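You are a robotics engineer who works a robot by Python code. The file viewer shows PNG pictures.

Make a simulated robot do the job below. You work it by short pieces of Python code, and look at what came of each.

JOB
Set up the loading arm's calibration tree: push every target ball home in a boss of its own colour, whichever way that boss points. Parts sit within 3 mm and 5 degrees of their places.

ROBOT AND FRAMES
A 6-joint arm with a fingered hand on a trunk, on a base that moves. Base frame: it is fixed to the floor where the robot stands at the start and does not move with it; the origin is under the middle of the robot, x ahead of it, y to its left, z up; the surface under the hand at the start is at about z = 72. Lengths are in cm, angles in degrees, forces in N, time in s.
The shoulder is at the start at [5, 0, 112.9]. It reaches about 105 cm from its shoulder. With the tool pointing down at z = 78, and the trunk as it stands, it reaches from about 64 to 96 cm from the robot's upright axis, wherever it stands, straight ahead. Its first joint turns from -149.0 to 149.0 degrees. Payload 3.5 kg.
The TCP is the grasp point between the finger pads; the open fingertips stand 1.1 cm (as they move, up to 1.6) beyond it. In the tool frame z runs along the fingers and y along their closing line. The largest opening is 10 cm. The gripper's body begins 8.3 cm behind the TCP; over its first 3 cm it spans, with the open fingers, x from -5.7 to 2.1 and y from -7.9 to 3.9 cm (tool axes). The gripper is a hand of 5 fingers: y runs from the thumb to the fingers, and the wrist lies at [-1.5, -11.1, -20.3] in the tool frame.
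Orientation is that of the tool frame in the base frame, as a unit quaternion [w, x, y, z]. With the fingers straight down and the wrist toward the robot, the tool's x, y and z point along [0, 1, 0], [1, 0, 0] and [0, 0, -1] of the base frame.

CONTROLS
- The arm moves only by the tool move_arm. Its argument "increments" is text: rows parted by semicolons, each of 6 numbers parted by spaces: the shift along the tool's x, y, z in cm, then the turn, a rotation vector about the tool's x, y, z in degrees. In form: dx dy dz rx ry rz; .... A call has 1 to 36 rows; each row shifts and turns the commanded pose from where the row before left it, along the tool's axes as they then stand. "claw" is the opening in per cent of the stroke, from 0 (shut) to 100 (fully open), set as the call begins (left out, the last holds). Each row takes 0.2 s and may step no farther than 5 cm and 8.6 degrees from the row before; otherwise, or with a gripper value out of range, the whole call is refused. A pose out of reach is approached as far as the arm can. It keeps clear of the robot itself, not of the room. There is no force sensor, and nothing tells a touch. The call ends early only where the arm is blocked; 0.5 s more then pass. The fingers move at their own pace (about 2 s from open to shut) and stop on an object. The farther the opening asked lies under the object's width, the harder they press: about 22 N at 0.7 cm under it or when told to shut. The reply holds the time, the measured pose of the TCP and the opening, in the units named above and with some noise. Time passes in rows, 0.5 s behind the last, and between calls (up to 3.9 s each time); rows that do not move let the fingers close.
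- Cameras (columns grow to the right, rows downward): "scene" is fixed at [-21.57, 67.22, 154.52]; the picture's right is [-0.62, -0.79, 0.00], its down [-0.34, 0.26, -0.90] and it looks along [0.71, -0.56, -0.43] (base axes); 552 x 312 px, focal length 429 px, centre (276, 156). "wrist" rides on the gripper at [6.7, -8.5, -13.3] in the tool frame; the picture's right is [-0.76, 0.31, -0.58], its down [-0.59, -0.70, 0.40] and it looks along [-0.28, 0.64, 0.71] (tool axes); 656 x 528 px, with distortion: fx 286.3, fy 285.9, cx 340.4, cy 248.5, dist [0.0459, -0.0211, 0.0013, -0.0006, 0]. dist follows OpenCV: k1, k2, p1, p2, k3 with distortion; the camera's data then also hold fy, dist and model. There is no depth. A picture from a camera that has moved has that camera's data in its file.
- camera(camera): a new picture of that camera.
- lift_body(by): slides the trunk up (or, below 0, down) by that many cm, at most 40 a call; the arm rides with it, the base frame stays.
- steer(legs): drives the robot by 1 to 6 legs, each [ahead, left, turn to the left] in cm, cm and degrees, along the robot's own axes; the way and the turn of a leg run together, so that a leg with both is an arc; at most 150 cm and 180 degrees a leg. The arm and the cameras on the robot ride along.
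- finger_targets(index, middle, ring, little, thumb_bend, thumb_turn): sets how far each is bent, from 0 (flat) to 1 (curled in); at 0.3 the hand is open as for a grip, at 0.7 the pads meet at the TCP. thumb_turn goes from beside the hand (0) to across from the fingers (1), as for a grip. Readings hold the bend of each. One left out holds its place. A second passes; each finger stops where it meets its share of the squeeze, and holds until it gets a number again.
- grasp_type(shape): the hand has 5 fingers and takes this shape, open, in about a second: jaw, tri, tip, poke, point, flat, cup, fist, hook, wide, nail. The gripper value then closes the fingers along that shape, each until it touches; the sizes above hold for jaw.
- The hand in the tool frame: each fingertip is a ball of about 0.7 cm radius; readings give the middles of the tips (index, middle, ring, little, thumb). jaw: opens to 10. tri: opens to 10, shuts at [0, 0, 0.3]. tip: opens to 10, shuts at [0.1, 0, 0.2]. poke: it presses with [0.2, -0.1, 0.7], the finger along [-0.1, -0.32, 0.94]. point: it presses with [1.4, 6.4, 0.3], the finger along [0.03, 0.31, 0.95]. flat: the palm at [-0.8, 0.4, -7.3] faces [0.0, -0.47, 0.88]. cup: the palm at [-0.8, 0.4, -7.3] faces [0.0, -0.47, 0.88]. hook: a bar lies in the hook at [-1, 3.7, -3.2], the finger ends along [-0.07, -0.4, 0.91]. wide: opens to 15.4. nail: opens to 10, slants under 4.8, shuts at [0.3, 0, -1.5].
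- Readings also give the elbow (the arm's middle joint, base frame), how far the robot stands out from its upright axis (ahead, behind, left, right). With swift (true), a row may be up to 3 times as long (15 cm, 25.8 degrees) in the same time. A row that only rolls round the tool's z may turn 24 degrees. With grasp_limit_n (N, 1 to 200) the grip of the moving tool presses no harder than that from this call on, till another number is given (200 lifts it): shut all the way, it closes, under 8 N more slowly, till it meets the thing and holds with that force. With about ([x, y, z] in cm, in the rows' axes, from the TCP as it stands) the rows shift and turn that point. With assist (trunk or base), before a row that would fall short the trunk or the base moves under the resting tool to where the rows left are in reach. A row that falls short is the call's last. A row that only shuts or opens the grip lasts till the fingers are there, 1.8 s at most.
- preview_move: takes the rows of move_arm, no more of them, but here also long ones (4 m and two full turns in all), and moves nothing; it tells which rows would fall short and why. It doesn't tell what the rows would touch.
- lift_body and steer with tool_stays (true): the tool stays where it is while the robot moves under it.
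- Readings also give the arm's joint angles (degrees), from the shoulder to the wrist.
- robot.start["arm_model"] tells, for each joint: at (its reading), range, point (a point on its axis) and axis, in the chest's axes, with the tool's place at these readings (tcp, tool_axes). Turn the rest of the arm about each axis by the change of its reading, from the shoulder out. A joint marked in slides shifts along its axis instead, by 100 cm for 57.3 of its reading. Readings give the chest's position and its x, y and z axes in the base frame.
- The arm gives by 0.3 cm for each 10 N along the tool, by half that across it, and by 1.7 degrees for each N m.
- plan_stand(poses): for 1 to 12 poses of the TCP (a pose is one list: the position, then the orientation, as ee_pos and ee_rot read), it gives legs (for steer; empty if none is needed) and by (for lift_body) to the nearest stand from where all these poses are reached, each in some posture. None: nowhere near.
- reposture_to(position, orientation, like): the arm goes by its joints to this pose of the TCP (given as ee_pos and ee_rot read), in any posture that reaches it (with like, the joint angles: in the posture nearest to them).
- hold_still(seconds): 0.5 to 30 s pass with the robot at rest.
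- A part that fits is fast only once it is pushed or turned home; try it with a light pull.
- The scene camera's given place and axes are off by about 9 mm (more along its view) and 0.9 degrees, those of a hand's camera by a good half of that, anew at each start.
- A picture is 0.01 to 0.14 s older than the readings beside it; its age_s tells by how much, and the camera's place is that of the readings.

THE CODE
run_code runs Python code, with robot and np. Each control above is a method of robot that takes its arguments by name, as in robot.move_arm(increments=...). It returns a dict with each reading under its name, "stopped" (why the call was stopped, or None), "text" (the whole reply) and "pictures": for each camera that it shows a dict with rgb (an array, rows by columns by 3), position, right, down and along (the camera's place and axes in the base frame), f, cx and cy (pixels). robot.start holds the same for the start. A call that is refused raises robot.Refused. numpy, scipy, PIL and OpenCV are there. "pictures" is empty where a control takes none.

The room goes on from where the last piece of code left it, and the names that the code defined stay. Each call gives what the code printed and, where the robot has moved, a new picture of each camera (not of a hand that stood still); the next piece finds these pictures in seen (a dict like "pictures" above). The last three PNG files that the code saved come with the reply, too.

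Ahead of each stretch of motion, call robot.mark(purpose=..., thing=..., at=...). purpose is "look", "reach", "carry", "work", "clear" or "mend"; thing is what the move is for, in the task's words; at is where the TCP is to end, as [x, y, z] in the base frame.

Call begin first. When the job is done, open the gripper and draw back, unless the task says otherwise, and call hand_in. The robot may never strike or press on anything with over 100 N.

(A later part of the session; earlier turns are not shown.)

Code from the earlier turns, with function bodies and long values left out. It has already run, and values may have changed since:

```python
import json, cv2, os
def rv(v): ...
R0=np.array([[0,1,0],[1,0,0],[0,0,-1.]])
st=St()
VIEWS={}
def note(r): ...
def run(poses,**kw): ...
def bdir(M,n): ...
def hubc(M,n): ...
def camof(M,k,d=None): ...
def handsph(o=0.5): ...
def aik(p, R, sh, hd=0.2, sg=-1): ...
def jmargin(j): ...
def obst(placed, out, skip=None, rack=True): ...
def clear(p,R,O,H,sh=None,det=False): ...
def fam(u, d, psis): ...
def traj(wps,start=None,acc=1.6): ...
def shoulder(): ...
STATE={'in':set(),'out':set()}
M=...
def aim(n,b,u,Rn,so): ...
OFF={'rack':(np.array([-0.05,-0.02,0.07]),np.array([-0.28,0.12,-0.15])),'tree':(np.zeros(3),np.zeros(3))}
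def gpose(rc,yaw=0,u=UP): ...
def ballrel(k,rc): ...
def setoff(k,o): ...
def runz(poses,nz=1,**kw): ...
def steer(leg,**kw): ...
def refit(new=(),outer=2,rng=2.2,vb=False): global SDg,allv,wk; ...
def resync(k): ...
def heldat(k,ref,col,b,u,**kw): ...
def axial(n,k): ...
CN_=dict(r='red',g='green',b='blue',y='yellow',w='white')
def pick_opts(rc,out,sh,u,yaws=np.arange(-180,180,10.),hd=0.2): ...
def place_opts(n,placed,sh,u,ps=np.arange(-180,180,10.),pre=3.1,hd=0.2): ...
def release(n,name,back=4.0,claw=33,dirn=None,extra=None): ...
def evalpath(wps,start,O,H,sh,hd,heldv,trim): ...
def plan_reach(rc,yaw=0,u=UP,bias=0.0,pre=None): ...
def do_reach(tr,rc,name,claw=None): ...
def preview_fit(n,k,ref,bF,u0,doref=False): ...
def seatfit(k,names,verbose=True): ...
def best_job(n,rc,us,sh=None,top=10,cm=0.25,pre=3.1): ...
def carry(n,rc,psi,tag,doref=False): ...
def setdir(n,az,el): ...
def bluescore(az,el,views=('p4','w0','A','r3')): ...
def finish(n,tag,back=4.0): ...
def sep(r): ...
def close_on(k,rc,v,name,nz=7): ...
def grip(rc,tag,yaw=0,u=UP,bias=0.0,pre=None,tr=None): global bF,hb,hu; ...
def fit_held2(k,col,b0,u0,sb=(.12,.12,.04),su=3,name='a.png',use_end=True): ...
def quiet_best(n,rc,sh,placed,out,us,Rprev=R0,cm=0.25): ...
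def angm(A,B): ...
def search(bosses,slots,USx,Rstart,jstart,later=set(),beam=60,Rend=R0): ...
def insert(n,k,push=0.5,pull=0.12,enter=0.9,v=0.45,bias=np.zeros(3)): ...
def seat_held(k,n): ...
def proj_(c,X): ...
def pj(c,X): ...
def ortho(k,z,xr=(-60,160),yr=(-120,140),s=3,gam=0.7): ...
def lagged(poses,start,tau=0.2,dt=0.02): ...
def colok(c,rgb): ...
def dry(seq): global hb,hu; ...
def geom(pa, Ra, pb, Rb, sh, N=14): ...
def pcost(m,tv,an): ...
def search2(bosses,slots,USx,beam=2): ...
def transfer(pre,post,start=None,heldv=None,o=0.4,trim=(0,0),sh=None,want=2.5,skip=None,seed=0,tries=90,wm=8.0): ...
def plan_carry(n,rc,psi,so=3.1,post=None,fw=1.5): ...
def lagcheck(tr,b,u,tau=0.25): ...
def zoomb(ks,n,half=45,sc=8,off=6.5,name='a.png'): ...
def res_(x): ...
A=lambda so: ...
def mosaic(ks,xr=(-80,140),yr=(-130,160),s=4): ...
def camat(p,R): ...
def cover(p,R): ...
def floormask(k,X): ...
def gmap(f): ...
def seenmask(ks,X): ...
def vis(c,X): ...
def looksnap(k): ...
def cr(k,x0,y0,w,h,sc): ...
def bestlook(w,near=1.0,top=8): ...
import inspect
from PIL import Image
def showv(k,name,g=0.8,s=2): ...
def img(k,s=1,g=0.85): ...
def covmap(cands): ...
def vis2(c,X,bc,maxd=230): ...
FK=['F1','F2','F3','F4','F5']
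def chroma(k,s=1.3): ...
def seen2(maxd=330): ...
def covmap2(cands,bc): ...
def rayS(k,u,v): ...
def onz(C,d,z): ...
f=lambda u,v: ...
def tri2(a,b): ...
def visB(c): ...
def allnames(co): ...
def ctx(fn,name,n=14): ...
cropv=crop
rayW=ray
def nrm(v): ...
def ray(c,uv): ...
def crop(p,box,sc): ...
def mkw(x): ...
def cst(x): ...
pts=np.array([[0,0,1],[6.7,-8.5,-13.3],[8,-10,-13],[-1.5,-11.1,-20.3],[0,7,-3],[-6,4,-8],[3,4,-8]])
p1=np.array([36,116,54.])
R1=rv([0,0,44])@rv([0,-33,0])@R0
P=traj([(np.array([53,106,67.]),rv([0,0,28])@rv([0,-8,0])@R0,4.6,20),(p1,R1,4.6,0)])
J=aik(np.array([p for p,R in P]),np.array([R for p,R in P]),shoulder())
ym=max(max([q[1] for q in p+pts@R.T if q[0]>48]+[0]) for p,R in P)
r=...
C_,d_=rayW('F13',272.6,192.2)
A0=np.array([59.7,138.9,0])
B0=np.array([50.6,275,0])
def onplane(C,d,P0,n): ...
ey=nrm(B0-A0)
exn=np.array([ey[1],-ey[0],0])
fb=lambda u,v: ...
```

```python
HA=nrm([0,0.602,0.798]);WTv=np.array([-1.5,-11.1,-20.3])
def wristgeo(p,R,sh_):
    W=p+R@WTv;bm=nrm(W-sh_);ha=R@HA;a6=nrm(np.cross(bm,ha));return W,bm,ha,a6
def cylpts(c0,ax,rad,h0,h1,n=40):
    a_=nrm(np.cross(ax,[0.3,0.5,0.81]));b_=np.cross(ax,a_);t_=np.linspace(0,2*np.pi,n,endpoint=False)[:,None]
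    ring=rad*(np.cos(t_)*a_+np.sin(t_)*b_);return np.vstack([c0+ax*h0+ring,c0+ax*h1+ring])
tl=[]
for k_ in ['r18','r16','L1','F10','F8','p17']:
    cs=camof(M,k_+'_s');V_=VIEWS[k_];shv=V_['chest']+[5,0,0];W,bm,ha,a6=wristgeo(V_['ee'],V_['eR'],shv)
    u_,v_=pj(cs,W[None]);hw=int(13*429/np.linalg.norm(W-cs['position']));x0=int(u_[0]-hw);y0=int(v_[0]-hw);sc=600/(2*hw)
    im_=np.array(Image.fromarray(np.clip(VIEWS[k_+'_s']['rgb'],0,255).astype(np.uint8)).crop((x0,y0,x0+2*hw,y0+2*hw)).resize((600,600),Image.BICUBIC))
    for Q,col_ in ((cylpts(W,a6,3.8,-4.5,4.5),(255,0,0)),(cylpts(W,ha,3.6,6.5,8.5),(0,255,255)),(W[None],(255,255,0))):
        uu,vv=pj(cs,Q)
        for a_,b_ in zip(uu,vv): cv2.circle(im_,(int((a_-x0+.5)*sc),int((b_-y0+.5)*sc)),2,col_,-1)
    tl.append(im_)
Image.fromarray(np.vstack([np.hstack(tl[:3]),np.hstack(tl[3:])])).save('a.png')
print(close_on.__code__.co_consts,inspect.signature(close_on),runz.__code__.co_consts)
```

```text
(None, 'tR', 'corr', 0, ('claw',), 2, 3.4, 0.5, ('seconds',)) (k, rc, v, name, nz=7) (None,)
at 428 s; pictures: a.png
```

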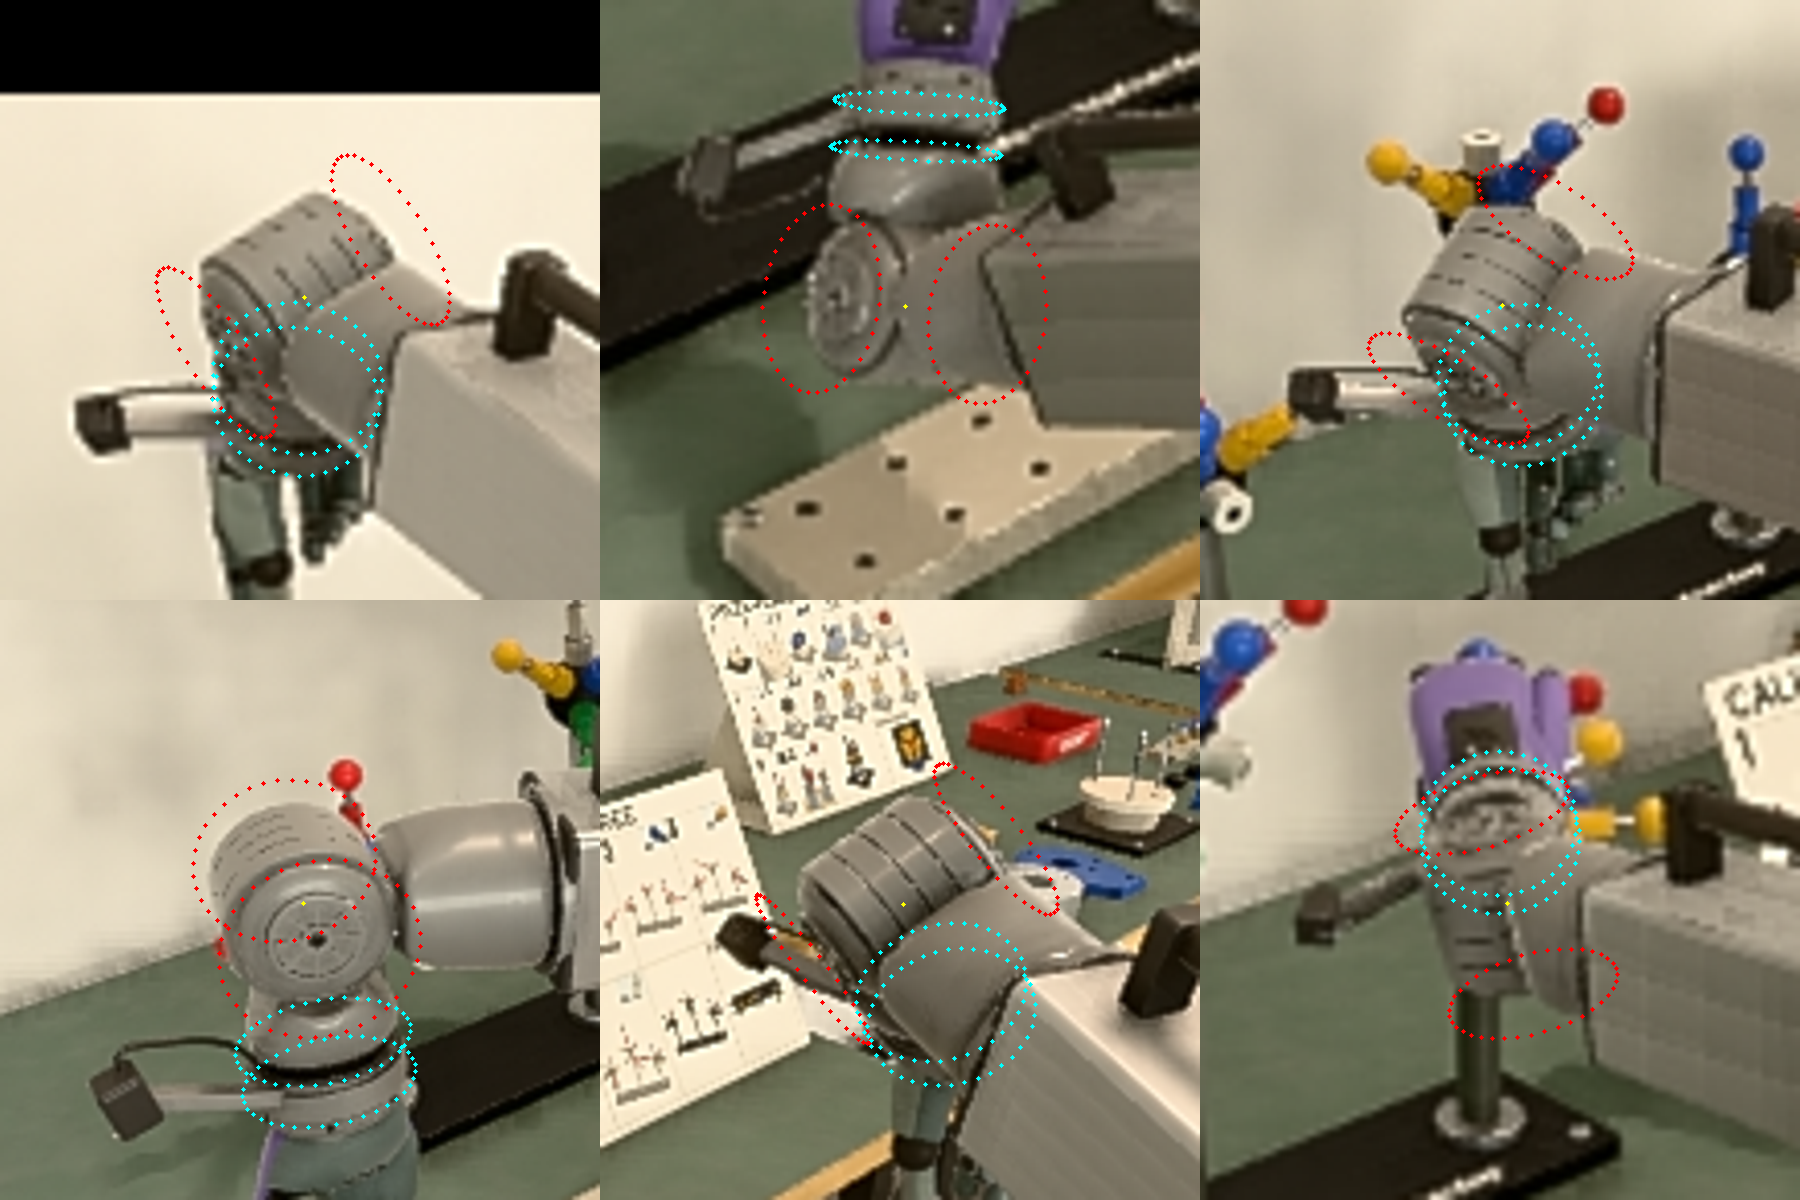

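```python
dRg=bdir(M,'Rg');print(dRg,hubc(M,'Rg'),M['tg'],M['dim'],M['lRg'])
print([n for n in STATE['in'] if n[0]=='R'],[(n,bdir(M,n).round(2)) for n in STATE['in'] if n[0]=='R'])
O_=obst(STATE['in'],STATE['out'],None)
def Hnew(o):
    H=handsph(o).copy();H[-3,3]=4.6;H[-4,3]=3.6;H[-5,3]=3.5;return H
H_c=Hnew(-0.22)
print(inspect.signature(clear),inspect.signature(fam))
def opts(u,b,shs,H=H_c,sos=(0,1.5,3.2),step=10):
    out=[]
    for psi in range(-180,180,step):
        R=fam(u,-dRg,np.array([float(psi)]))[0]
        cs_=[];ms=[]
        for so in sos:
            p,R_=aim('Rg',b,u,R,so)
            cs_.append(clear(p[None],R_[None],O_,H,shs)[0]);ms.append(jmargin(aik(p[None],R_[None],shs))[0])
        out.append((psi,min(cs_),min(ms),*(R_@HA),*cs_))
    return np.array(out)
shs=np.array([4.3,2.7,112.8])
for nm_,u_ in (('+x',np.array([1.,0,0])),('-x',np.array([-1.,0,0]))):
    b_=np.array([0,0,0.3])-u_*3.25
    o_=opts(u_,b_,shs);print(nm_);print(o_[o_[:,1]>-0.6].round(2))
```

```text
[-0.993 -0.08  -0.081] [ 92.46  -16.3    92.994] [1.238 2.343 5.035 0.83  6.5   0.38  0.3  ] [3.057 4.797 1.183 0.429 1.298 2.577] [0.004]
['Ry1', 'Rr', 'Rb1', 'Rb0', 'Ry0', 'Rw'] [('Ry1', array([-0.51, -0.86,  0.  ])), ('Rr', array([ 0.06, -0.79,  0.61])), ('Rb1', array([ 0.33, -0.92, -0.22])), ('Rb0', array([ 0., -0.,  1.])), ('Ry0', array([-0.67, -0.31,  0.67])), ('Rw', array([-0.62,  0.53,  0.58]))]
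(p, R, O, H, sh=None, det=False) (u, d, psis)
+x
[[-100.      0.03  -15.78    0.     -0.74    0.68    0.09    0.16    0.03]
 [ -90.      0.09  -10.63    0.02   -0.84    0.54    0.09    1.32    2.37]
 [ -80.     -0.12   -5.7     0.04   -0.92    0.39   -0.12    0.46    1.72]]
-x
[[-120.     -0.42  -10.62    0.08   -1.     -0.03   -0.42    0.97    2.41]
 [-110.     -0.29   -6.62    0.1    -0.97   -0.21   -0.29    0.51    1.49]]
at 428 s; pictures: none, as the robot has not moved
```

```python
print('rim corner',tri2(rayW('F1',270+345/4,278+640/4),rayW('F3',280+(838-520)/4,278+660/4)).round(1),'band',tri2(rayW('F1',270+195/4,278+650/4),rayW('F3',280+(738-520)/4,278+590/4)).round(1),'skirt',tri2(rayW('F1',270+87/4,278+592/4),rayW('F3',280+(668-520)/4,278+520/4)).round(1))
LB=dict(A0=A0.copy(),ex=exn.copy(),ey=ey.copy(),zr=16.0)
def boxd(Q,lo,hi):
    return np.linalg.norm(np.maximum(np.maximum(lo-Q,Q-hi),0),axis=-1)
def benchd(X):
    Q=np.stack([(X-LB['A0'])@LB['ex'],(X-LB['A0'])@LB['ey'],X[...,2]],-1)
    return np.minimum(boxd(Q,np.array([0,-4.5,LB['zr']]),np.array([60,150,25.])),boxd(Q,np.array([0,-4.5,0]),np.array([4.5,0,90.])))
def armsph(p,R,sh_,o):
    H=handsph(o)[:-5];X=p+H[:,:3]@R.T;rad=H[:,3];lab=['hand']*len(H)
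    W,bm,ha,a6=wristgeo(p,R,sh_)
    ex_=[(p+R@np.array([7.0,-9.2,-14.1]),2.2,'cam'),(p+R@np.array([4,-8.8,-15.]),1.2,'cam')]
    ex_+=[(W+ha*s_,3.5,'cuff') for s_ in (3,5,7,8.5)]+[(W-bm*s_,3.6,'fore') for s_ in (3,5,7,9)]+[(W-bm*s_,5.7,'boom') for s_ in (13,17,22,28,36)]
    ex_+=[(q,0.1,'housing') for q in cylpts(W,a6,3.25,-3.3,3.3,16)]
    upb=nrm(np.array([0,0,1.])-bm*bm[2]);ex_+=[(W-bm*12+upb*7,2.0,'post')]
    return np.vstack([X]+[e[0][None] for e in ex_]),np.r_[rad,[e[1] for e in ex_]],lab+[e[2] for e in ex_]
def lowclear(p,R,sh_,o=0.4):
    X,rad,lab=armsph(p,R,sh_,o);fl=X[:,2]-rad;bd=benchd(X)-rad
    tipi=[0,1,13,14,26,27];rest=np.ones(len(X),bool);rest[tipi]=False;rest[[2,3,15,16]]=False
    i=np.argmin(np.where(rest,fl,99));j=np.argmin(bd)
    return dict(tips=fl[[0,13,26]].round(2),floor=(round(float(fl[i]),2),lab[i],int(i)),bench=(round(float(bd[j]),2),lab[j]))
def sideR(az,ty,pp):
    up=np.array([np.cos(np.radians(pp))*np.cos(np.radians(ty)),np.sin(np.radians(ty)),-np.sin(np.radians(pp))*np.cos(np.radians(ty))])
    fw=-WTv;fw=nrm(fw-up*(fw@up));lf=np.cross(up,fw)
    return rv([0,0,az])@np.array([fw,lf,up])
Bf=np.array([75.5,164.9,1.22]);shl=np.array([6,122,53.])
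for ty in (12,16,20,24):
  for pp in (38,42,46):
    R=sideR(15,ty,pp);p=Bf-R@np.array([0,0,0.25]);X,rad,lab=armsph(p,R,shl,0.0);dz=max(0,0.08-(X[26,2]-rad[26]));p=p+[0,0,dz]
    print(ty,pp,'dz %.2f'%dz,lowclear(p,R,shl,0.0),aik(p[None],R[None],shl)[0].round(0),'y az %.0f'%np.degrees(np.arctan2(R[1,1],R[0,1])))
```

```text
rim corner [ 6.6 28.2 25.9] band [ 6.7 32.  18. ] skirt [ 6.1 31.2  3. ]
12 38 dz 0.00 {'tips': array([1.5 , 6.24, 4.13]), 'floor': (-0.12, 'hand', 57), 'bench': (0.46, 'cam')} [ -37.   55.    0.   15. -108.  -32.  179.] y az -37
12 42 dz 0.00 {'tips': array([1.45, 6.62, 4.55]), 'floor': (-0.03, 'hand', 28), 'bench': (0.01, 'cam')} [ -37.   56.    0.   15. -102.  -30.  171.] y az -35
12 46 dz 0.00 {'tips': array([1.4 , 6.97, 4.95]), 'floor': (-0.04, 'hand', 28), 'bench': (-0.36, 'cam')} [-37.  57.   0.  15. -96. -29. 161.] y az -33
16 38 dz 0.00 {'tips': array([1.61, 6.28, 4.21]), 'floor': (-0.15, 'hand', 28), 'bench': (1.32, 'cam')} [ -38.   54.    0.   15. -114.  -33. -179.] y az -36
16 42 dz 0.00 {'tips': array([1.56, 6.65, 4.63]), 'floor': (-0.16, 'hand', 28), 'bench': (0.89, 'cam')} [ -37.   55.    0.   15. -109.  -32.  174.] y az -34
16 46 dz 0.00 {'tips': array([1.51, 6.99, 5.02]), 'floor': (-0.17, 'hand', 28), 'bench': (0.52, 'cam')} [ -37.   56.    0.   15. -104.  -30.  166.] y az -31
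20 38 dz 0.00 {'tips': array([1.71, 6.28, 4.28]), 'floor': (-0.28, 'hand', 28), 'bench': (2.24, 'cam')} [ -38.   54.    0.   16. -119.  -36. -177.] y az -35
20 42 dz 0.00 {'tips': array([1.67, 6.64, 4.68]), 'floor': (-0.29, 'hand', 28), 'bench': (1.82, 'cam')} [ -38.   54.    0.   15. -115.  -34.  176.] y az -33
20 46 dz 0.00 {'tips': array([1.62, 6.98, 5.07]), 'floor': (-0.3, 'hand', 28), 'bench': (1.46, 'cam')} [ -37.   55.    0.   15. -110.  -32.  169.] y az -30
24 38 dz 0.00 {'tips': array([1.81, 6.25, 4.32]), 'floor': (-0.4, 'hand', 28), 'bench': (3.21, 'cam')} [ -38.   53.    0.   16. -124.  -38. -175.] y az -34
24 42 dz 0.00 {'tips': array([1.76, 6.6 , 4.71]), 'floor': (-0.41, 'hand', 28), 'bench': (2.8, 'cam')} [ -38.   54.    0.   16. -120.  -36.  179.] y az -32
24 46 dz 0.00 {'tips': array([1.72, 6.93, 5.09]), 'floor': (-0.42, 'hand', 28), 'bench': (2.45, 'cam')} [ -38.   54.    0.   15. -117.  -34.  172.] y az -29
at 428 s; pictures: none, as the robot has not moved
```

```python
def lowclear(p,R,sh_,o=0.4):
    X,rad,lab=armsph(p,R,sh_,o);fl=X[:,2]-rad;bd=benchd(X)-rad;H=handsph(o)[:-5]
    tipi=np.where(H[:,2]>0.3)[0];rest=np.ones(len(X),bool);rest[np.where(H[:,2]>-1.5)[0]]=False
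    i=np.argmin(np.where(rest,fl,99));j=np.argmin(bd)
    return dict(tips=fl[tipi].round(2),floor=(round(float(fl[i]),2),lab[i],int(i)),bench=(round(float(bd[j]),2),lab[j]))
def rimclear(p,R,sh_):
    W=p+R@WTv;bm=nrm(W-sh_);t_=np.radians(np.arange(0,360,4));c0=sh_[:2]-[5,0]
    Q=np.vstack([np.c_[c0[0]+rr_*np.cos(t_),c0[1]+rr_*np.sin(t_),0*t_+zz] for rr_,zz in ((27.2,26),(31,18))])-sh_
    s_=np.clip(Q@bm,0,np.linalg.norm(W-sh_));return np.linalg.norm(Q-s_[:,None]*bm,axis=1).min()-7
for az in (0,10,20):
  for bear in (-35,-25,45,55,62):
    R=sideR(az,20,43);p=Bf-R@np.array([0,0,0.25])+[0,0,0.3];W=p+R@WTv
    shl=np.r_[W[:2]-57*np.array([np.cos(np.radians(bear)),np.sin(np.radians(bear))]),61]
    p2=p+[-19,0,0]
    print(az,bear,shl.round(0),lowclear(p,R,shl,0.0),aik(p[None],R[None],shl)[0].round(0),aik(p2[None],R[None],shl)[0].round(0),'rim %.1f'%rimclear(p2,R,shl))
```

```text
0 -35 [  7. 198.  61.] {'tips': array([1.95, 0.72, 0.01]), 'floor': (0.65, 'hand', 57), 'bench': (1.42, 'cam')} [ 35.  48.   0.  16. 130. -33. -97.] [ 50.  40.   0.  11. 120. -46. -98.] rim -2.6
0 -25 [  2. 189.  61.] {'tips': array([1.95, 0.72, 0.01]), 'floor': (0.65, 'hand', 57), 'bench': (1.42, 'cam')} [  25.   48.    0.   16.  146.  -28. -108.] [  36.   38.    0.   10.  137.  -40. -107.] rim -3.2
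0 45 [ 13. 125.  61.] {'tips': array([1.95, 0.72, 0.01]), 'floor': (0.65, 'hand', 57), 'bench': (1.42, 'cam')} [ -45.   48.    0.   16. -101.  -52.  176.] [ -62.   42.    0.   12.  -92.  -64. -178.] rim -1.9
0 55 [ 21. 118.  61.] {'tips': array([1.95, 0.72, 0.01]), 'floor': (0.65, 'hand', 57), 'bench': (1.42, 'cam')} [-55.  48.   0.  16. -93. -59. 175.] [ -74.   44.    0.   13.  -82.  -72. -180.] rim -1.3
0 62 [ 27. 114.  61.] {'tips': array([1.95, 0.72, 0.01]), 'floor': (0.65, 'hand', 57), 'bench': (1.42, 'cam')} [-62.  48.   0.  16. -89. -64. 175.] [ -81.   45.    0.   14.  -77.  -78. -180.] rim -0.8
10 -35 [  7. 194.  61.] {'tips': array([1.95, 0.72, 0.01]), 'floor': (0.65, 'hand', 57), 'bench': (1.42, 'cam')} [ 35.  48.   0.  16. 117. -39. -90.] [ 50.  40.   0.  11. 110. -51. -94.] rim -2.6
10 -25 [  2. 185.  61.] {'tips': array([1.95, 0.72, 0.01]), 'floor': (0.65, 'hand', 57), 'bench': (1.42, 'cam')} [ 25.  48.   0.  16. 130. -33. -97.] [  36.   38.    0.   10.  125.  -45. -101.] rim -3.2
10 45 [ 14. 121.  61.] {'tips': array([1.95, 0.72, 0.01]), 'floor': (0.65, 'hand', 57), 'bench': (1.42, 'cam')} [ -45.   48.    0.   16. -109.  -45.  179.] [ -62.   42.    0.   12.  -99.  -58. -177.] rim -1.9
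10 55 [ 21. 114.  61.] {'tips': array([1.95, 0.72, 0.01]), 'floor': (0.65, 'hand', 57), 'bench': (1.42, 'cam')} [ -55.   48.    0.   16. -101.  -52.  176.] [-74.  44.   0.  13. -90. -65. 180.] rim -1.3
10 62 [ 27. 111.  61.] {'tips': array([1.95, 0.72, 0.01]), 'floor': (0.65, 'hand', 57), 'bench': (1.42, 'cam')} [-62.  48.   0.  16. -95. -57. 175.] [-81.  45.   0.  14. -84. -71. 179.] rim -0.8
20 -35 [  8. 190.  61.] {'tips': array([1.95, 0.72, 0.01]), 'floor': (0.65, 'hand', 57), 'bench': (1.42, 'cam')} [ 35.  48.   0.  16. 107. -46. -86.] [ 50.  40.   0.  11. 101. -58. -92.] rim -2.6
20 -25 [  3. 181.  61.] {'tips': array([1.95, 0.72, 0.01]), 'floor': (0.65, 'hand', 57), 'bench': (1.42, 'cam')} [ 25.  48.   0.  16. 117. -39. -90.] [ 36.  38.   0.  10. 114. -50. -97.] rim -3.2
20 45 [ 15. 117.  61.] {'tips': array([1.95, 0.72, 0.01]), 'floor': (0.65, 'hand', 57), 'bench': (1.42, 'cam')} [ -45.   48.    0.   16. -119.  -38. -177.] [ -62.   42.    0.   12. -108.  -51. -175.] rim -1.9
20 55 [ 22. 111.  61.] {'tips': array([1.95, 0.72, 0.01]), 'floor': (0.65, 'hand', 57), 'bench': (1.42, 'cam')} [ -55.   48.    0.   16. -109.  -45.  179.] [ -74.   44.    0.   13.  -97.  -59. -180.] rim -1.3
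20 62 [ 28. 107.  61.] {'tips': array([1.95, 0.72, 0.01]), 'floor': (0.65, 'hand', 57), 'bench': (1.42, 'cam')} [ -62.   48.    0.   16. -103.  -50.  177.] [-81.  45.   0.  14. -91. -64. 178.] rim -0.8
at 428 s; pictures: none, as the robot has not moved
```

```python
def seat_low(R,B,o=0.15,gap=0.1):
    p=B-R@np.array([0,0,0.28]);H=handsph(o)[:-5];z=(p+H[:,:3]@R.T)[:,2]-H[:,3];dz=max(0,gap-z.min());return p+[0,0,dz],dz
rows_=[]
for az in (0,8,16):
  for bear in (42,52,60):
    for zs,hz in ((56,61),(61,57)):
      for ty in (20,24,27,30):
        for pp in (48,52,56,60):
            R=sideR(az,ty,pp);p,dz=seat_low(R,Bf);W=p+R@WTv
            shl=np.r_[W[:2]-hz*np.array([np.cos(np.radians(bear)),np.sin(np.radians(bear))]),zs]
            p2=p+[-9,0,0.3];lc=lowclear(p,R,shl,0.15);J=aik(np.array([p,p2]),np.array([R,R]),shl);j7=(J[:,6]%360).max()
            rows_.append((az,bear,zs,ty,pp,dz,lc['bench'][0],j7,J[0,4],J[0,3],rimclear(p2,R,shl),W[2],lc['bench'][1]))
good=[r_ for r_ in rows_ if r_[7]<167.5 and r_[6]>1.2]
good.sort(key=lambda r_:r_[5]-0.15*min(r_[6],2.5))
for r_ in good[:25]: print([round(float(v),2) for v in r_[:-1]],r_[-1])
```

```text
[8.0, 52.0, 56.0, 27.0, 48.0, 0.66, 2.4, 165.86, -101.26, 16.43, 0.64, 9.58] cam
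[8.0, 60.0, 56.0, 27.0, 48.0, 0.66, 2.4, 164.61, -95.74, 16.43, 0.62, 9.58] cam
[0.0, 42.0, 56.0, 27.0, 48.0, 0.66, 2.4, 167.04, -102.74, 16.43, 0.71, 9.58] cam
[0.0, 52.0, 56.0, 27.0, 48.0, 0.66, 2.4, 165.24, -95.74, 16.43, 0.64, 9.58] cam
[0.0, 60.0, 56.0, 27.0, 48.0, 0.66, 2.4, 164.71, -90.69, 16.44, 0.62, 9.58] cam
[16.0, 52.0, 56.0, 27.0, 48.0, 0.66, 2.4, 167.25, -107.51, 16.43, 0.64, 9.58] cam
[16.0, 60.0, 56.0, 27.0, 48.0, 0.66, 2.4, 165.13, -101.26, 16.43, 0.62, 9.58] cam
[0.0, 42.0, 56.0, 24.0, 48.0, 0.57, 1.72, 166.79, -99.49, 16.17, 1.01, 10.33] cam
[0.0, 52.0, 56.0, 24.0, 48.0, 0.57, 1.72, 165.44, -92.83, 16.18, 0.95, 10.33] cam
[0.0, 60.0, 56.0, 24.0, 48.0, 0.57, 1.72, 165.23, -88.0, 16.18, 0.93, 10.33] cam
[8.0, 52.0, 56.0, 24.0, 48.0, 0.57, 1.72, 165.71, -98.08, 16.17, 0.95, 10.33] cam
[8.0, 60.0, 56.0, 24.0, 48.0, 0.57, 1.72, 164.82, -92.83, 16.18, 0.93, 10.33] cam
[16.0, 52.0, 56.0, 24.0, 48.0, 0.57, 1.72, 166.74, -104.03, 16.17, 0.95, 10.33] cam
[16.0, 60.0, 56.0, 24.0, 48.0, 0.57, 1.72, 165.01, -98.08, 16.17, 0.93, 10.33] cam
[8.0, 42.0, 56.0, 27.0, 52.0, 0.67, 2.15, 163.73, -106.6, 16.12, 1.08, 10.48] cam
[8.0, 52.0, 56.0, 27.0, 52.0, 0.67, 2.15, 161.09, -98.92, 16.12, 1.01, 10.48] cam
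[8.0, 52.0, 61.0, 27.0, 52.0, 0.67, 2.15, 167.04, -102.8, 16.15, 1.2, 10.48] cam
[8.0, 60.0, 56.0, 27.0, 52.0, 0.67, 2.15, 160.09, -93.61, 16.12, 0.99, 10.48] cam
[8.0, 60.0, 61.0, 27.0, 52.0, 0.67, 2.15, 165.7, -96.75, 16.15, 1.22, 10.48] cam
[0.0, 42.0, 56.0, 27.0, 52.0, 0.67, 2.15, 162.2, -100.34, 16.12, 1.08, 10.48] cam
[0.0, 52.0, 56.0, 27.0, 52.0, 0.67, 2.15, 160.71, -93.61, 16.12, 1.01, 10.48] cam
[0.0, 52.0, 61.0, 27.0, 52.0, 0.67, 2.15, 166.4, -96.75, 16.15, 1.2, 10.48] cam
[0.0, 60.0, 56.0, 27.0, 52.0, 0.67, 2.15, 160.41, -88.74, 16.12, 0.99, 10.48] cam
[0.0, 60.0, 61.0, 27.0, 52.0, 0.67, 2.15, 165.79, -91.2, 16.16, 1.22, 10.48] cam
[8.0, 42.0, 56.0, 24.0, 52.0, 0.57, 1.46, 162.76, -102.7, 15.86, 1.39, 11.25] cam
at 428 s; pictures: none, as the robot has not moved
```

```python
robot.mark(purpose='mend',thing='dropped green target ball (stand to reach under the shelf)',at=[48.,163.,8.])
r=steer([-2.8,65.5,0])
print(st.p,st.last['robot x, y, heading'],st.last['stopped'],shoulder())
looksnap('F14')
Rs=sideR(8,26.5,50);p1=np.array([48,162.5,8+17.5]);R1=rv([0,12,0])@Rs
P=traj([(p1,R1,3.5,0)]);hd=st.last['robot x, y, heading'][2]
J=aik(np.array([p for p,R in P]),np.array([R for p,R in P]),shoulder(),hd);print(np.c_[J.round(0),jmargin(J).round(0)])
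for p,R in P[::2]: print(p.round(1),lowclear(p,R,shoulder())['bench'],'rim %.1f'%rimclear(p,R,shoulder()))
shl=shoulder()-[0,0,17.5];print(lowclear(p1-[0,0,17.5],R1,shl),rimclear(p1-[0,0,17.5],R1,shl),pj(camat(p1-[0,0,17.5],R1),Bf[None]))
```

```text
t 432.0 pos [33.53, 181.35, 14.12] err [ 0.195 -0.246  0.12 ] rot err [-0.42 -0.19 -0.28] gap 3.86 j [-86.7, 47.3, 0.0, 13.0, -109.6, -42.3, 132.4] chest [11.65, 114.15, 73.05] STOP: None
base [ 11.72 114.16  -0.1 ]
[ 33.335 181.596  14.   ] [11.72, 114.16, -0.1] None [ 16.6   114.179  73.052]
[([147.1, 1.2], 22), ([244.6, 11.4], 1148), ([331.5, 0.3], 6), ([177.0, 31.8], 20), ([449.0, 409.5], 182), ([467.0, 427.7], 205)]
[[ -87.   47.    0.   13. -108.  -43.  133.    9.]
 [ -86.   47.    0.   12. -106.  -45.  135.    9.]
 [ -86.   47.    0.   12. -103.  -48.  138.    9.]
 [ -85.   48.    0.   11. -100.  -50.  140.   10.]
 [ -85.   48.    0.   10.  -97.  -52.  142.   10.]
 [ -84.   48.    0.   10.  -94.  -54.  145.   10.]
 [ -83.   49.    0.    9.  -90.  -56.  147.   11.]
 [ -82.   49.    0.    9.  -87.  -58.  149.   11.]
 [ -80.   50.    0.    8.  -84.  -59.  151.   12.]
 [ -79.   51.    0.    7.  -81.  -61.  153.   13.]
 [ -77.   52.    0.    7.  -77.  -62.  154.   14.]
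 [ -76.   53.    0.    6.  -75.  -62.  156.   15.]
 [ -75.   53.    0.    6.  -74.  -63.  156.   15.]]
[ 33.8 181.   14.4] (20.21, 'hand') rim 9.6
[ 36.1 177.9  16.2] (17.96, 'hand') rim 9.8
[ 38.8 174.5  18.2] (15.57, 'hand') rim 10.3
[ 41.4 171.2  20.3] (13.27, 'hand') rim 11.2
[ 44.  167.8  22.3] (10.95, 'hand') rim 12.5
[ 46.6 164.4  24.4] (8.49, 'hand') rim 14.2
[ 48.  162.5  25.5] (7.28, 'hand') rim 15.3
{'tips': array([8.07, 7.12, 6.27]), 'floor': (7.51, 'hand', 30), 'bench': (8.41, 'hand')} 1.346226731956076 (array([271.778]), array([203.156]))
at 432 s; pictures: scene, wrist, a.png
```

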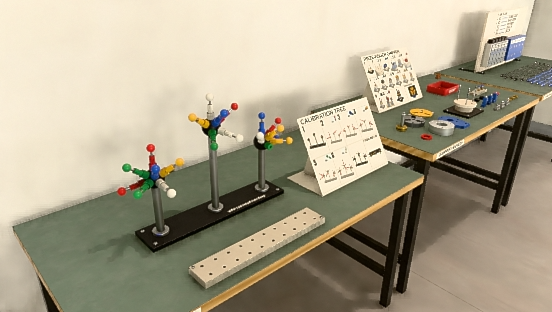

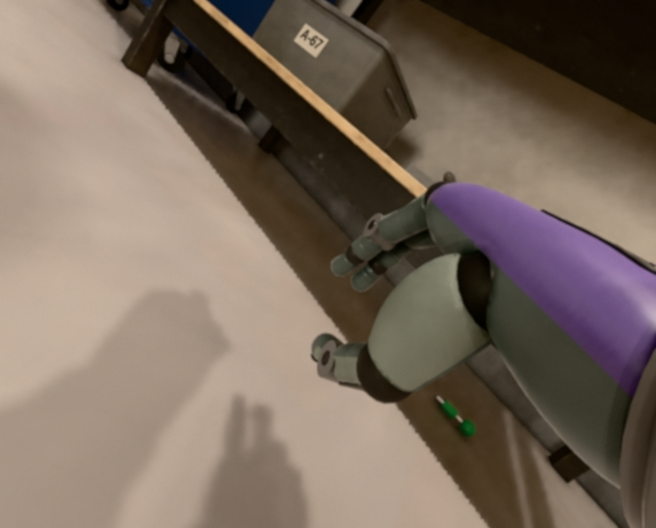

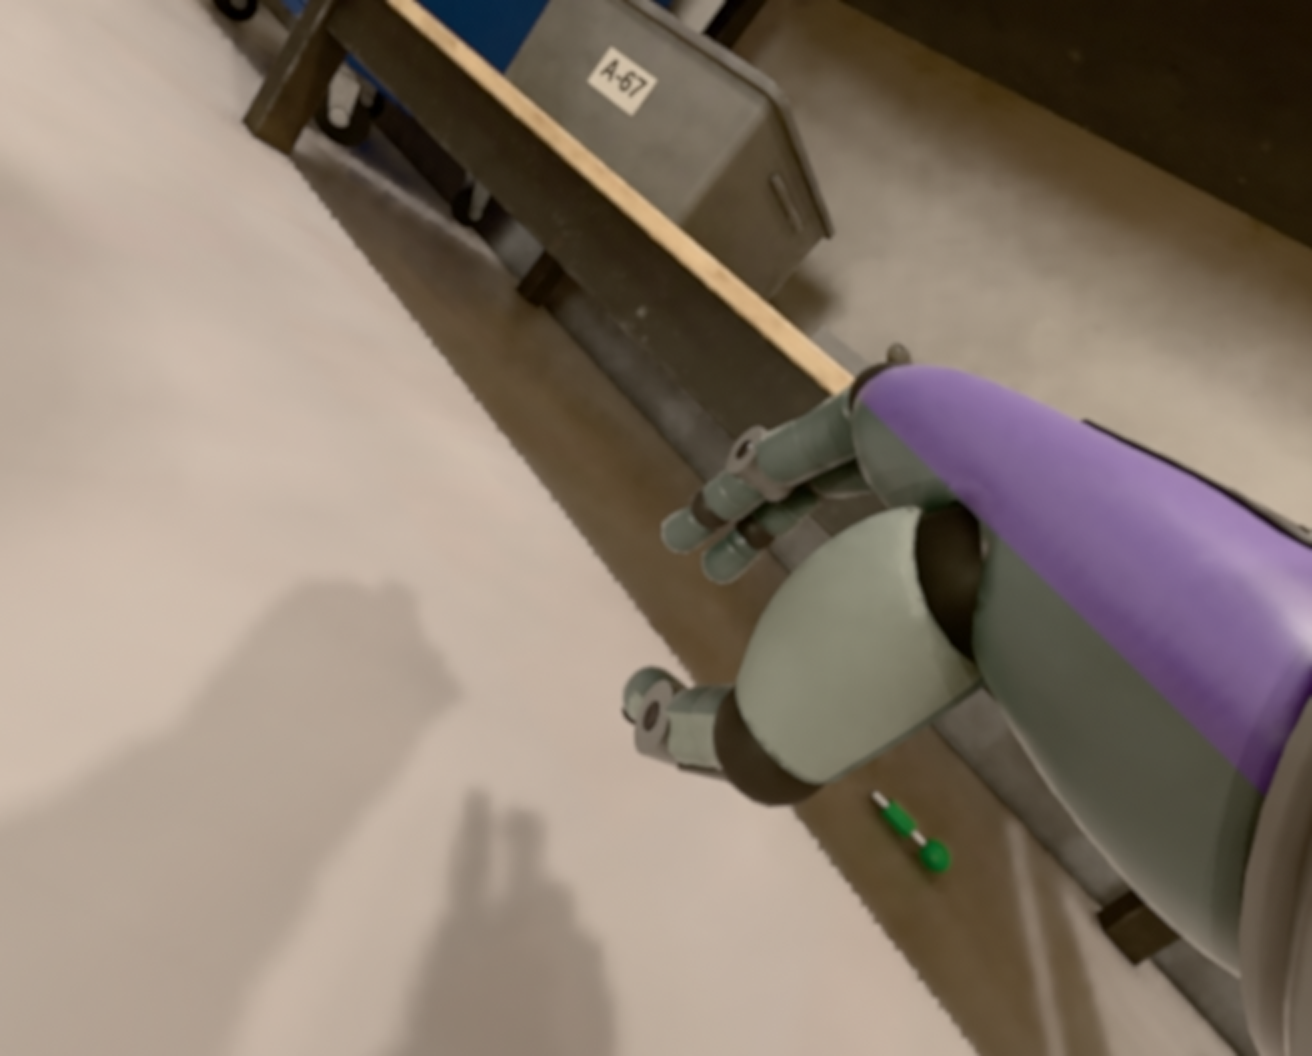

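```python
def blobs(k):
    f_=VIEWS[k]['rgb'].astype(np.float32);g_=np.clip((f_[...,1]-f_[...,0]*1.0)/(f_[...,1]+8),0,1)
    nl,lab,stt,cen=cv2.connectedComponentsWithStats((g_>0.25).astype(np.uint8));return [(c_.round(1).tolist(),int(a_[4])) for c_,a_ in zip(cen[1:],stt[1:])]
print(blobs('F13'),blobs('F14'))
Bt=tri2(rayW('F13',272.5,192.1),rayW('F14',467.0,427.8));Ct=tri2(rayW('F13',263.4,183.7),rayW('F14',449.0,409.5));print('ball',Bt.round(2),'collar',Ct.round(2),np.linalg.norm(Bt-Ct))
print('on floor',onz(*rayW('F14',467.0,427.8),1.22).round(1),onz(*rayW('F14',449.0,409.5),0.93).round(1))
print('far leg foot',onz(*rayW('F14',122.5,61),0).round(1),onz(*rayW('F14',145,77),0).round(1))
for nm,uv in (('low',(352,236)),('low',(277,129)),('low',(170,20)),('top',(418,198)),('top',(300,96))):
    print(nm,onplane(*rayW('F14',*uv),A0,exn).round(1))
Image.fromarray(cropv('F14',110,0,330,300,5,0.5)).save('a.png')
```

```text
[([398.0, 172.0], 1), ([263.5, 183.7], 51), ([272.3, 191.9], 62)] [([147.3, 0.9], 18), ([244.5, 11.4], 1146), ([331.7, 0.4], 7), ([177.0, 31.8], 20), ([448.9, 409.5], 173), ([467.1, 427.8], 197)]
ball [ 75.29 164.7    1.27] collar [ 74.52 168.33   1.05] 3.711842516610654
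on floor [ 75.4 164.7   1.2] [ 74.9 168.3   0.9]
far leg foot [ 49.8 275.7   0. ] [ 54.7 273.6   0. ]
low [ 55.9 195.3  12.7]
low [ 54.3 220.1  16. ]
low [ 51.1 267.5  16.1]
top [ 56.2 192.   23. ]
top [ 54.3 220.3  22.8]
at 432 s; pictures: a.png
```

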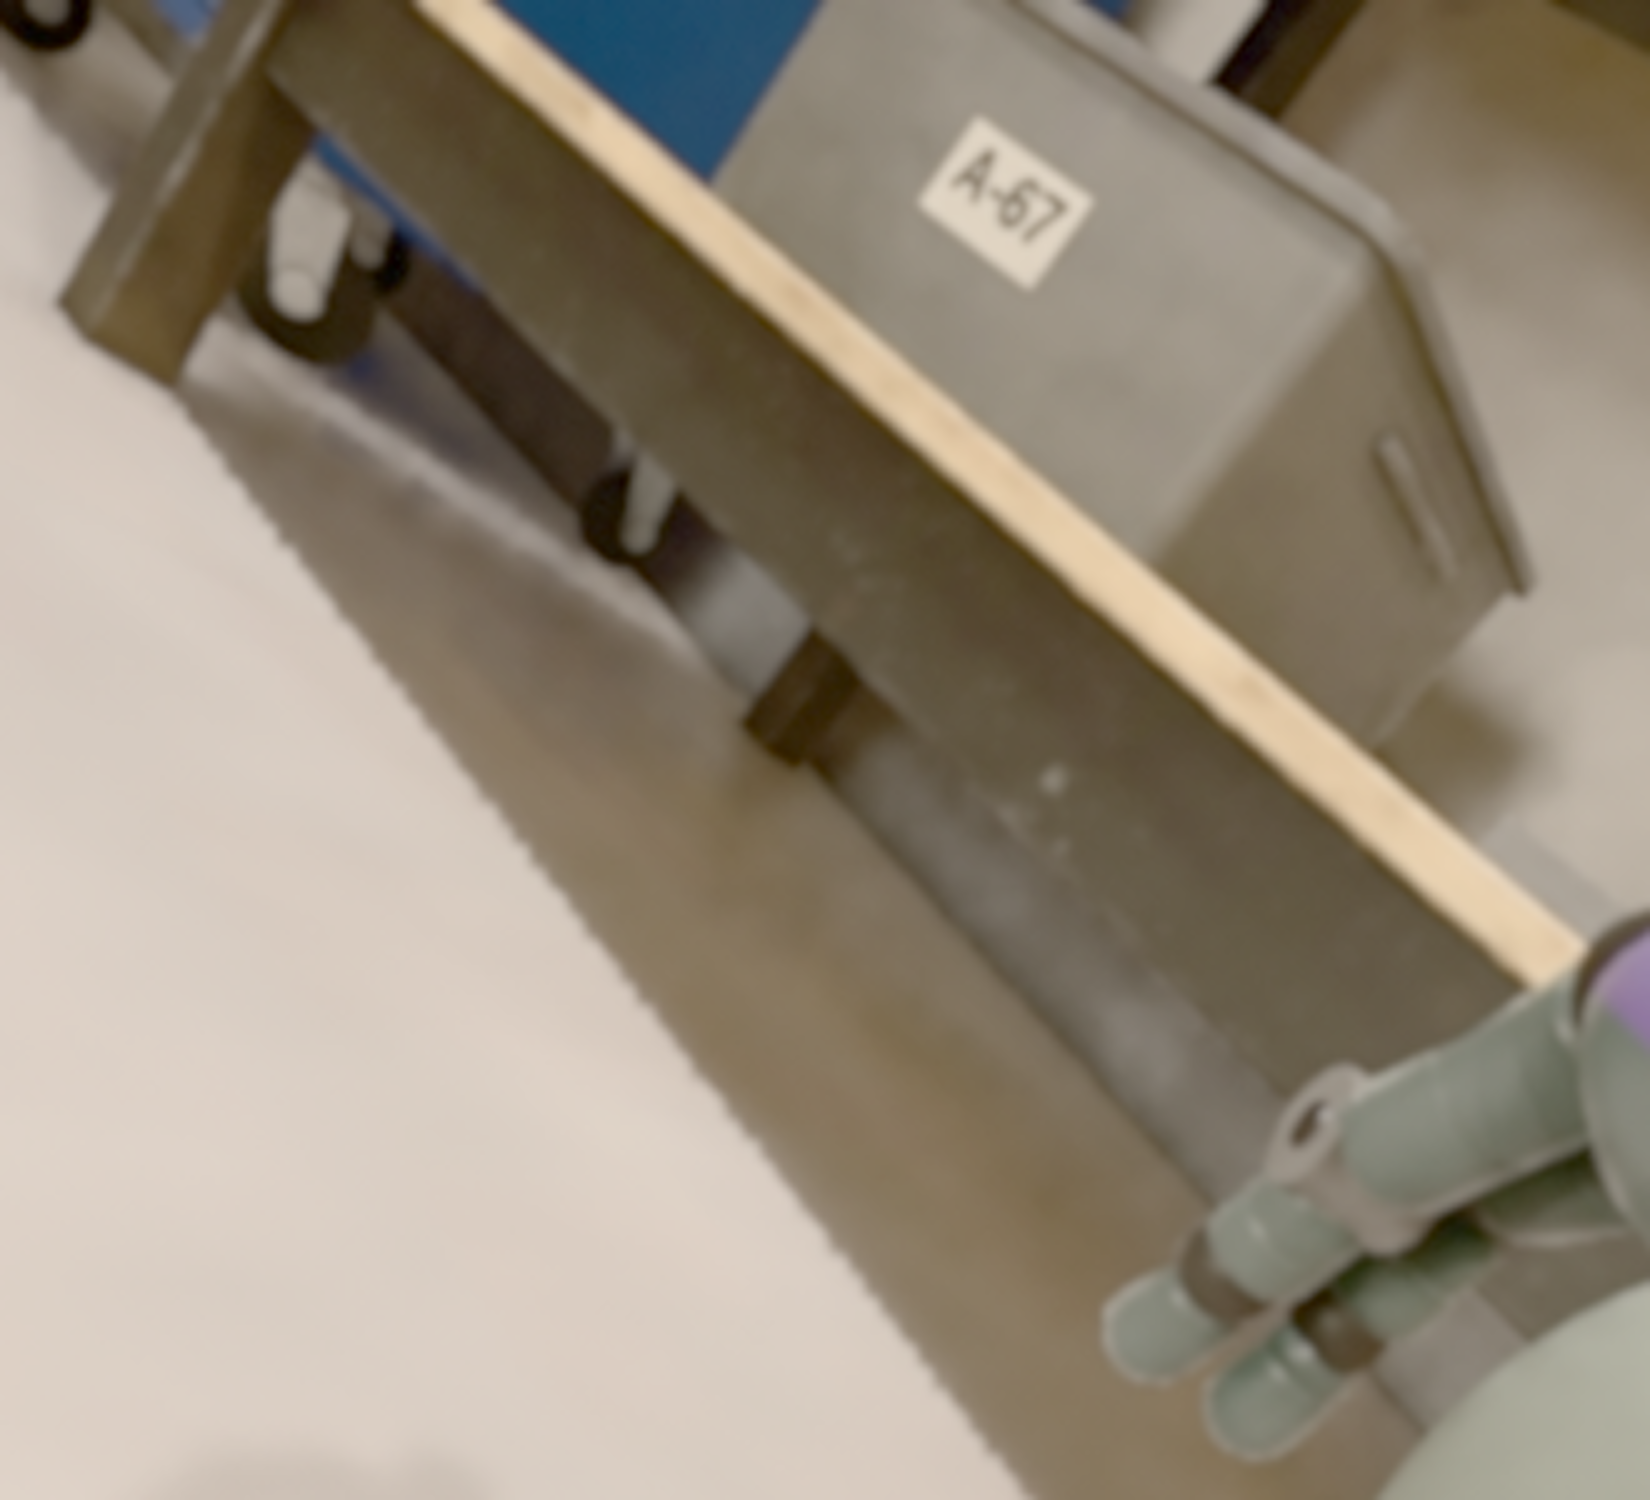

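```python
Bf=np.array([75.3,164.7,1.24])
robot.mark(purpose='mend',thing='dropped green target ball (reach under the shelf)',at=[75.3,164.7,1.9])
r=run(P,claw=33)
if not r['stopped']:
    r=robot.lift_body(by=-17.5);st.p=st.p+[0,0,-17.5];note(r)
looksnap('U1');print(blobs('U1'));print(r['fingertips'],r['trunk travel left (down, up)'])
```

```text
t 435.7 pos [47.87, 162.26, 25.56] err [-0.13 -0.24  0.06] rot err [-0.55  0.46 -0.21] gap 3.26 j [-75.5, 53.1, 0.0, 6.0, -74.5, -63.2, 156.6] chest [11.67, 114.11, 73.05] STOP: None
t 438.9 pos [48.11, 162.3, 8.23] err [ 0.11 -0.2   0.23] rot err [-0.55  0.46 -0.21] gap 3.26 j [-75.5, 53.2, 0.0, 5.9, -74.4, -63.2, 156.4] chest [11.61, 114.05, 55.31] STOP: None
[([272.3, 207.3], 244), ([245.8, 210.1], 267)]
[([272.3, 207.4], 233), ([245.9, 210.2], 260), ([381.7, 256.9], 13)]
[[0.86, 2.28, 0.42], [-0.91, 2.45, 0.37], [-2.41, -1.71, -4.09], [-3.31, -1.59, -4.89], [0.08, -2.44, 0.33]] [-5.0, 66.0]
at 439 s; pictures: scene, wrist, a.png
```

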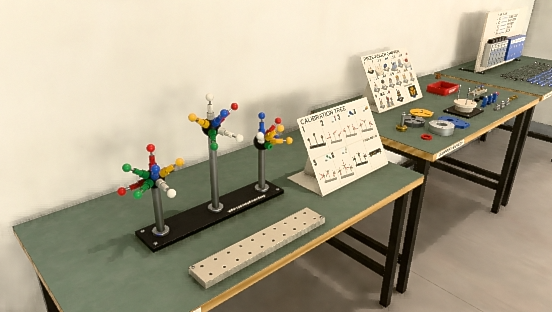

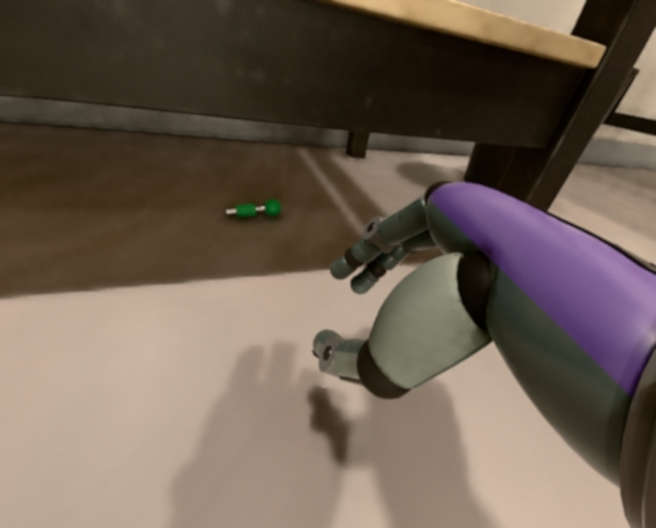

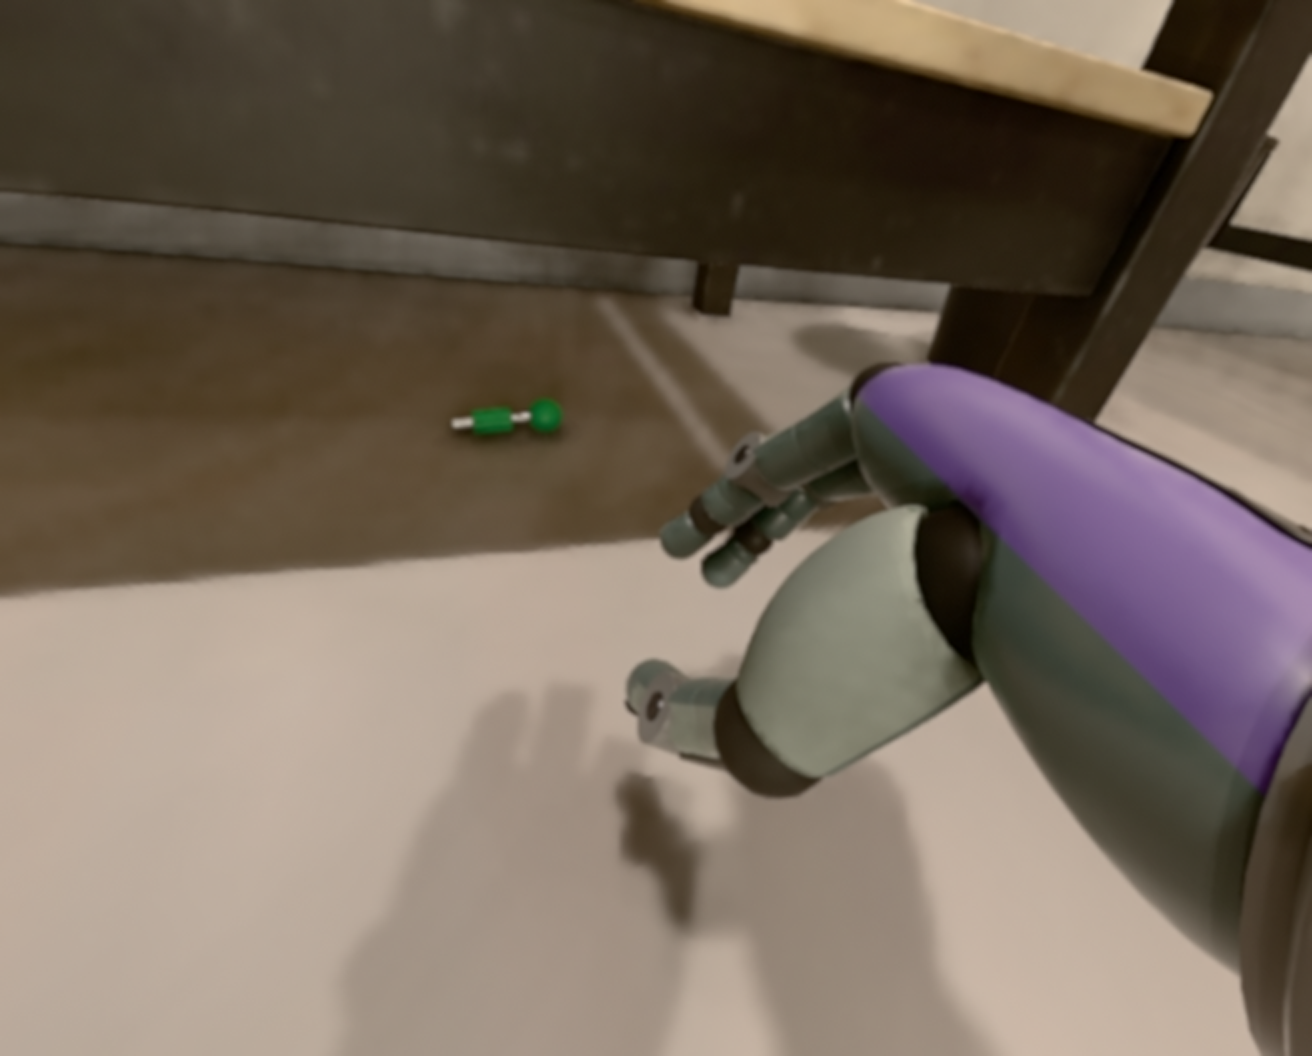

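```python
print(CN_, VIEWS['U1']['state'] if 'state' in VIEWS['U1'] else None)
c=camof(M,'U1');ax0=nrm([-0.17,0.98,-0.078])
B1=onz(*rayW('U1',272.3,207.4),1.24);print(B1.round(2), onz(*rayW('U1',245.9,210.2),0.95).round(2))
b0=c['tR'].T@(B1-c['tp']);u0=c['tR'].T@ax0
o=fit_held2('U1','g',b0,u0,sb=(1.5,1.5,1.5),su=10)
print(o)
for uv in ((0,96),(200,116),(400,135),(545,147)): print(onplane(*rayW('U1',*uv),A0,exn).round(1),onplane(*rayW('U1',*uv),A0+exn,exn).round(1))
```

```text
{'r': 'red', 'g': 'green', 'b': 'blue', 'y': 'yellow', 'w': 'white'} {'in': {'Ry1', 'Lg1', 'Mr', 'Rr', 'Lr0', 'Rb1', 'Lb', 'Rb0', 'Mw0', 'Lr1', 'Mb', 'Mw1', 'My', 'Lw', 'Ry0', 'Ly', 'Mg', 'Lg0', 'Rw'}, 'out': {(0, 1), (0, 7), (1, 2), (0, 4), (1, 5), (1, 8), (0, 2), (0, 5), (1, 0), (1, 6), (0, 8), (1, 3), (1, 9), (0, 0), (1, 1), (0, 3), (0, 9), (1, 4), (0, 6), (1, 7)}}
[ 75.47 164.65   1.24] [ 74.92 168.27   0.95]
held2 ball [ 5.871 19.965 20.423] u [ 0.716 -0.617  0.327] tilt 1.8 sd [0.07  0.633 0.731 5.783 7.768] off [0. 0.] e [0.004] n 41 0
(array([ 5.871, 19.965, 20.423]), array([ 0.716, -0.617,  0.327]))
[ 57.  179.6  16.1] [ 57.9 180.1  15.9]
[ 57.6 170.3  16. ] [ 58.6 170.5  15.9]
[ 58.6 156.   16.1] [ 59.6 155.5  15.9]
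[ 59.6 139.8  16.2] [ 60.7 138.6  16. ]
at 439 s; pictures: a.png
```

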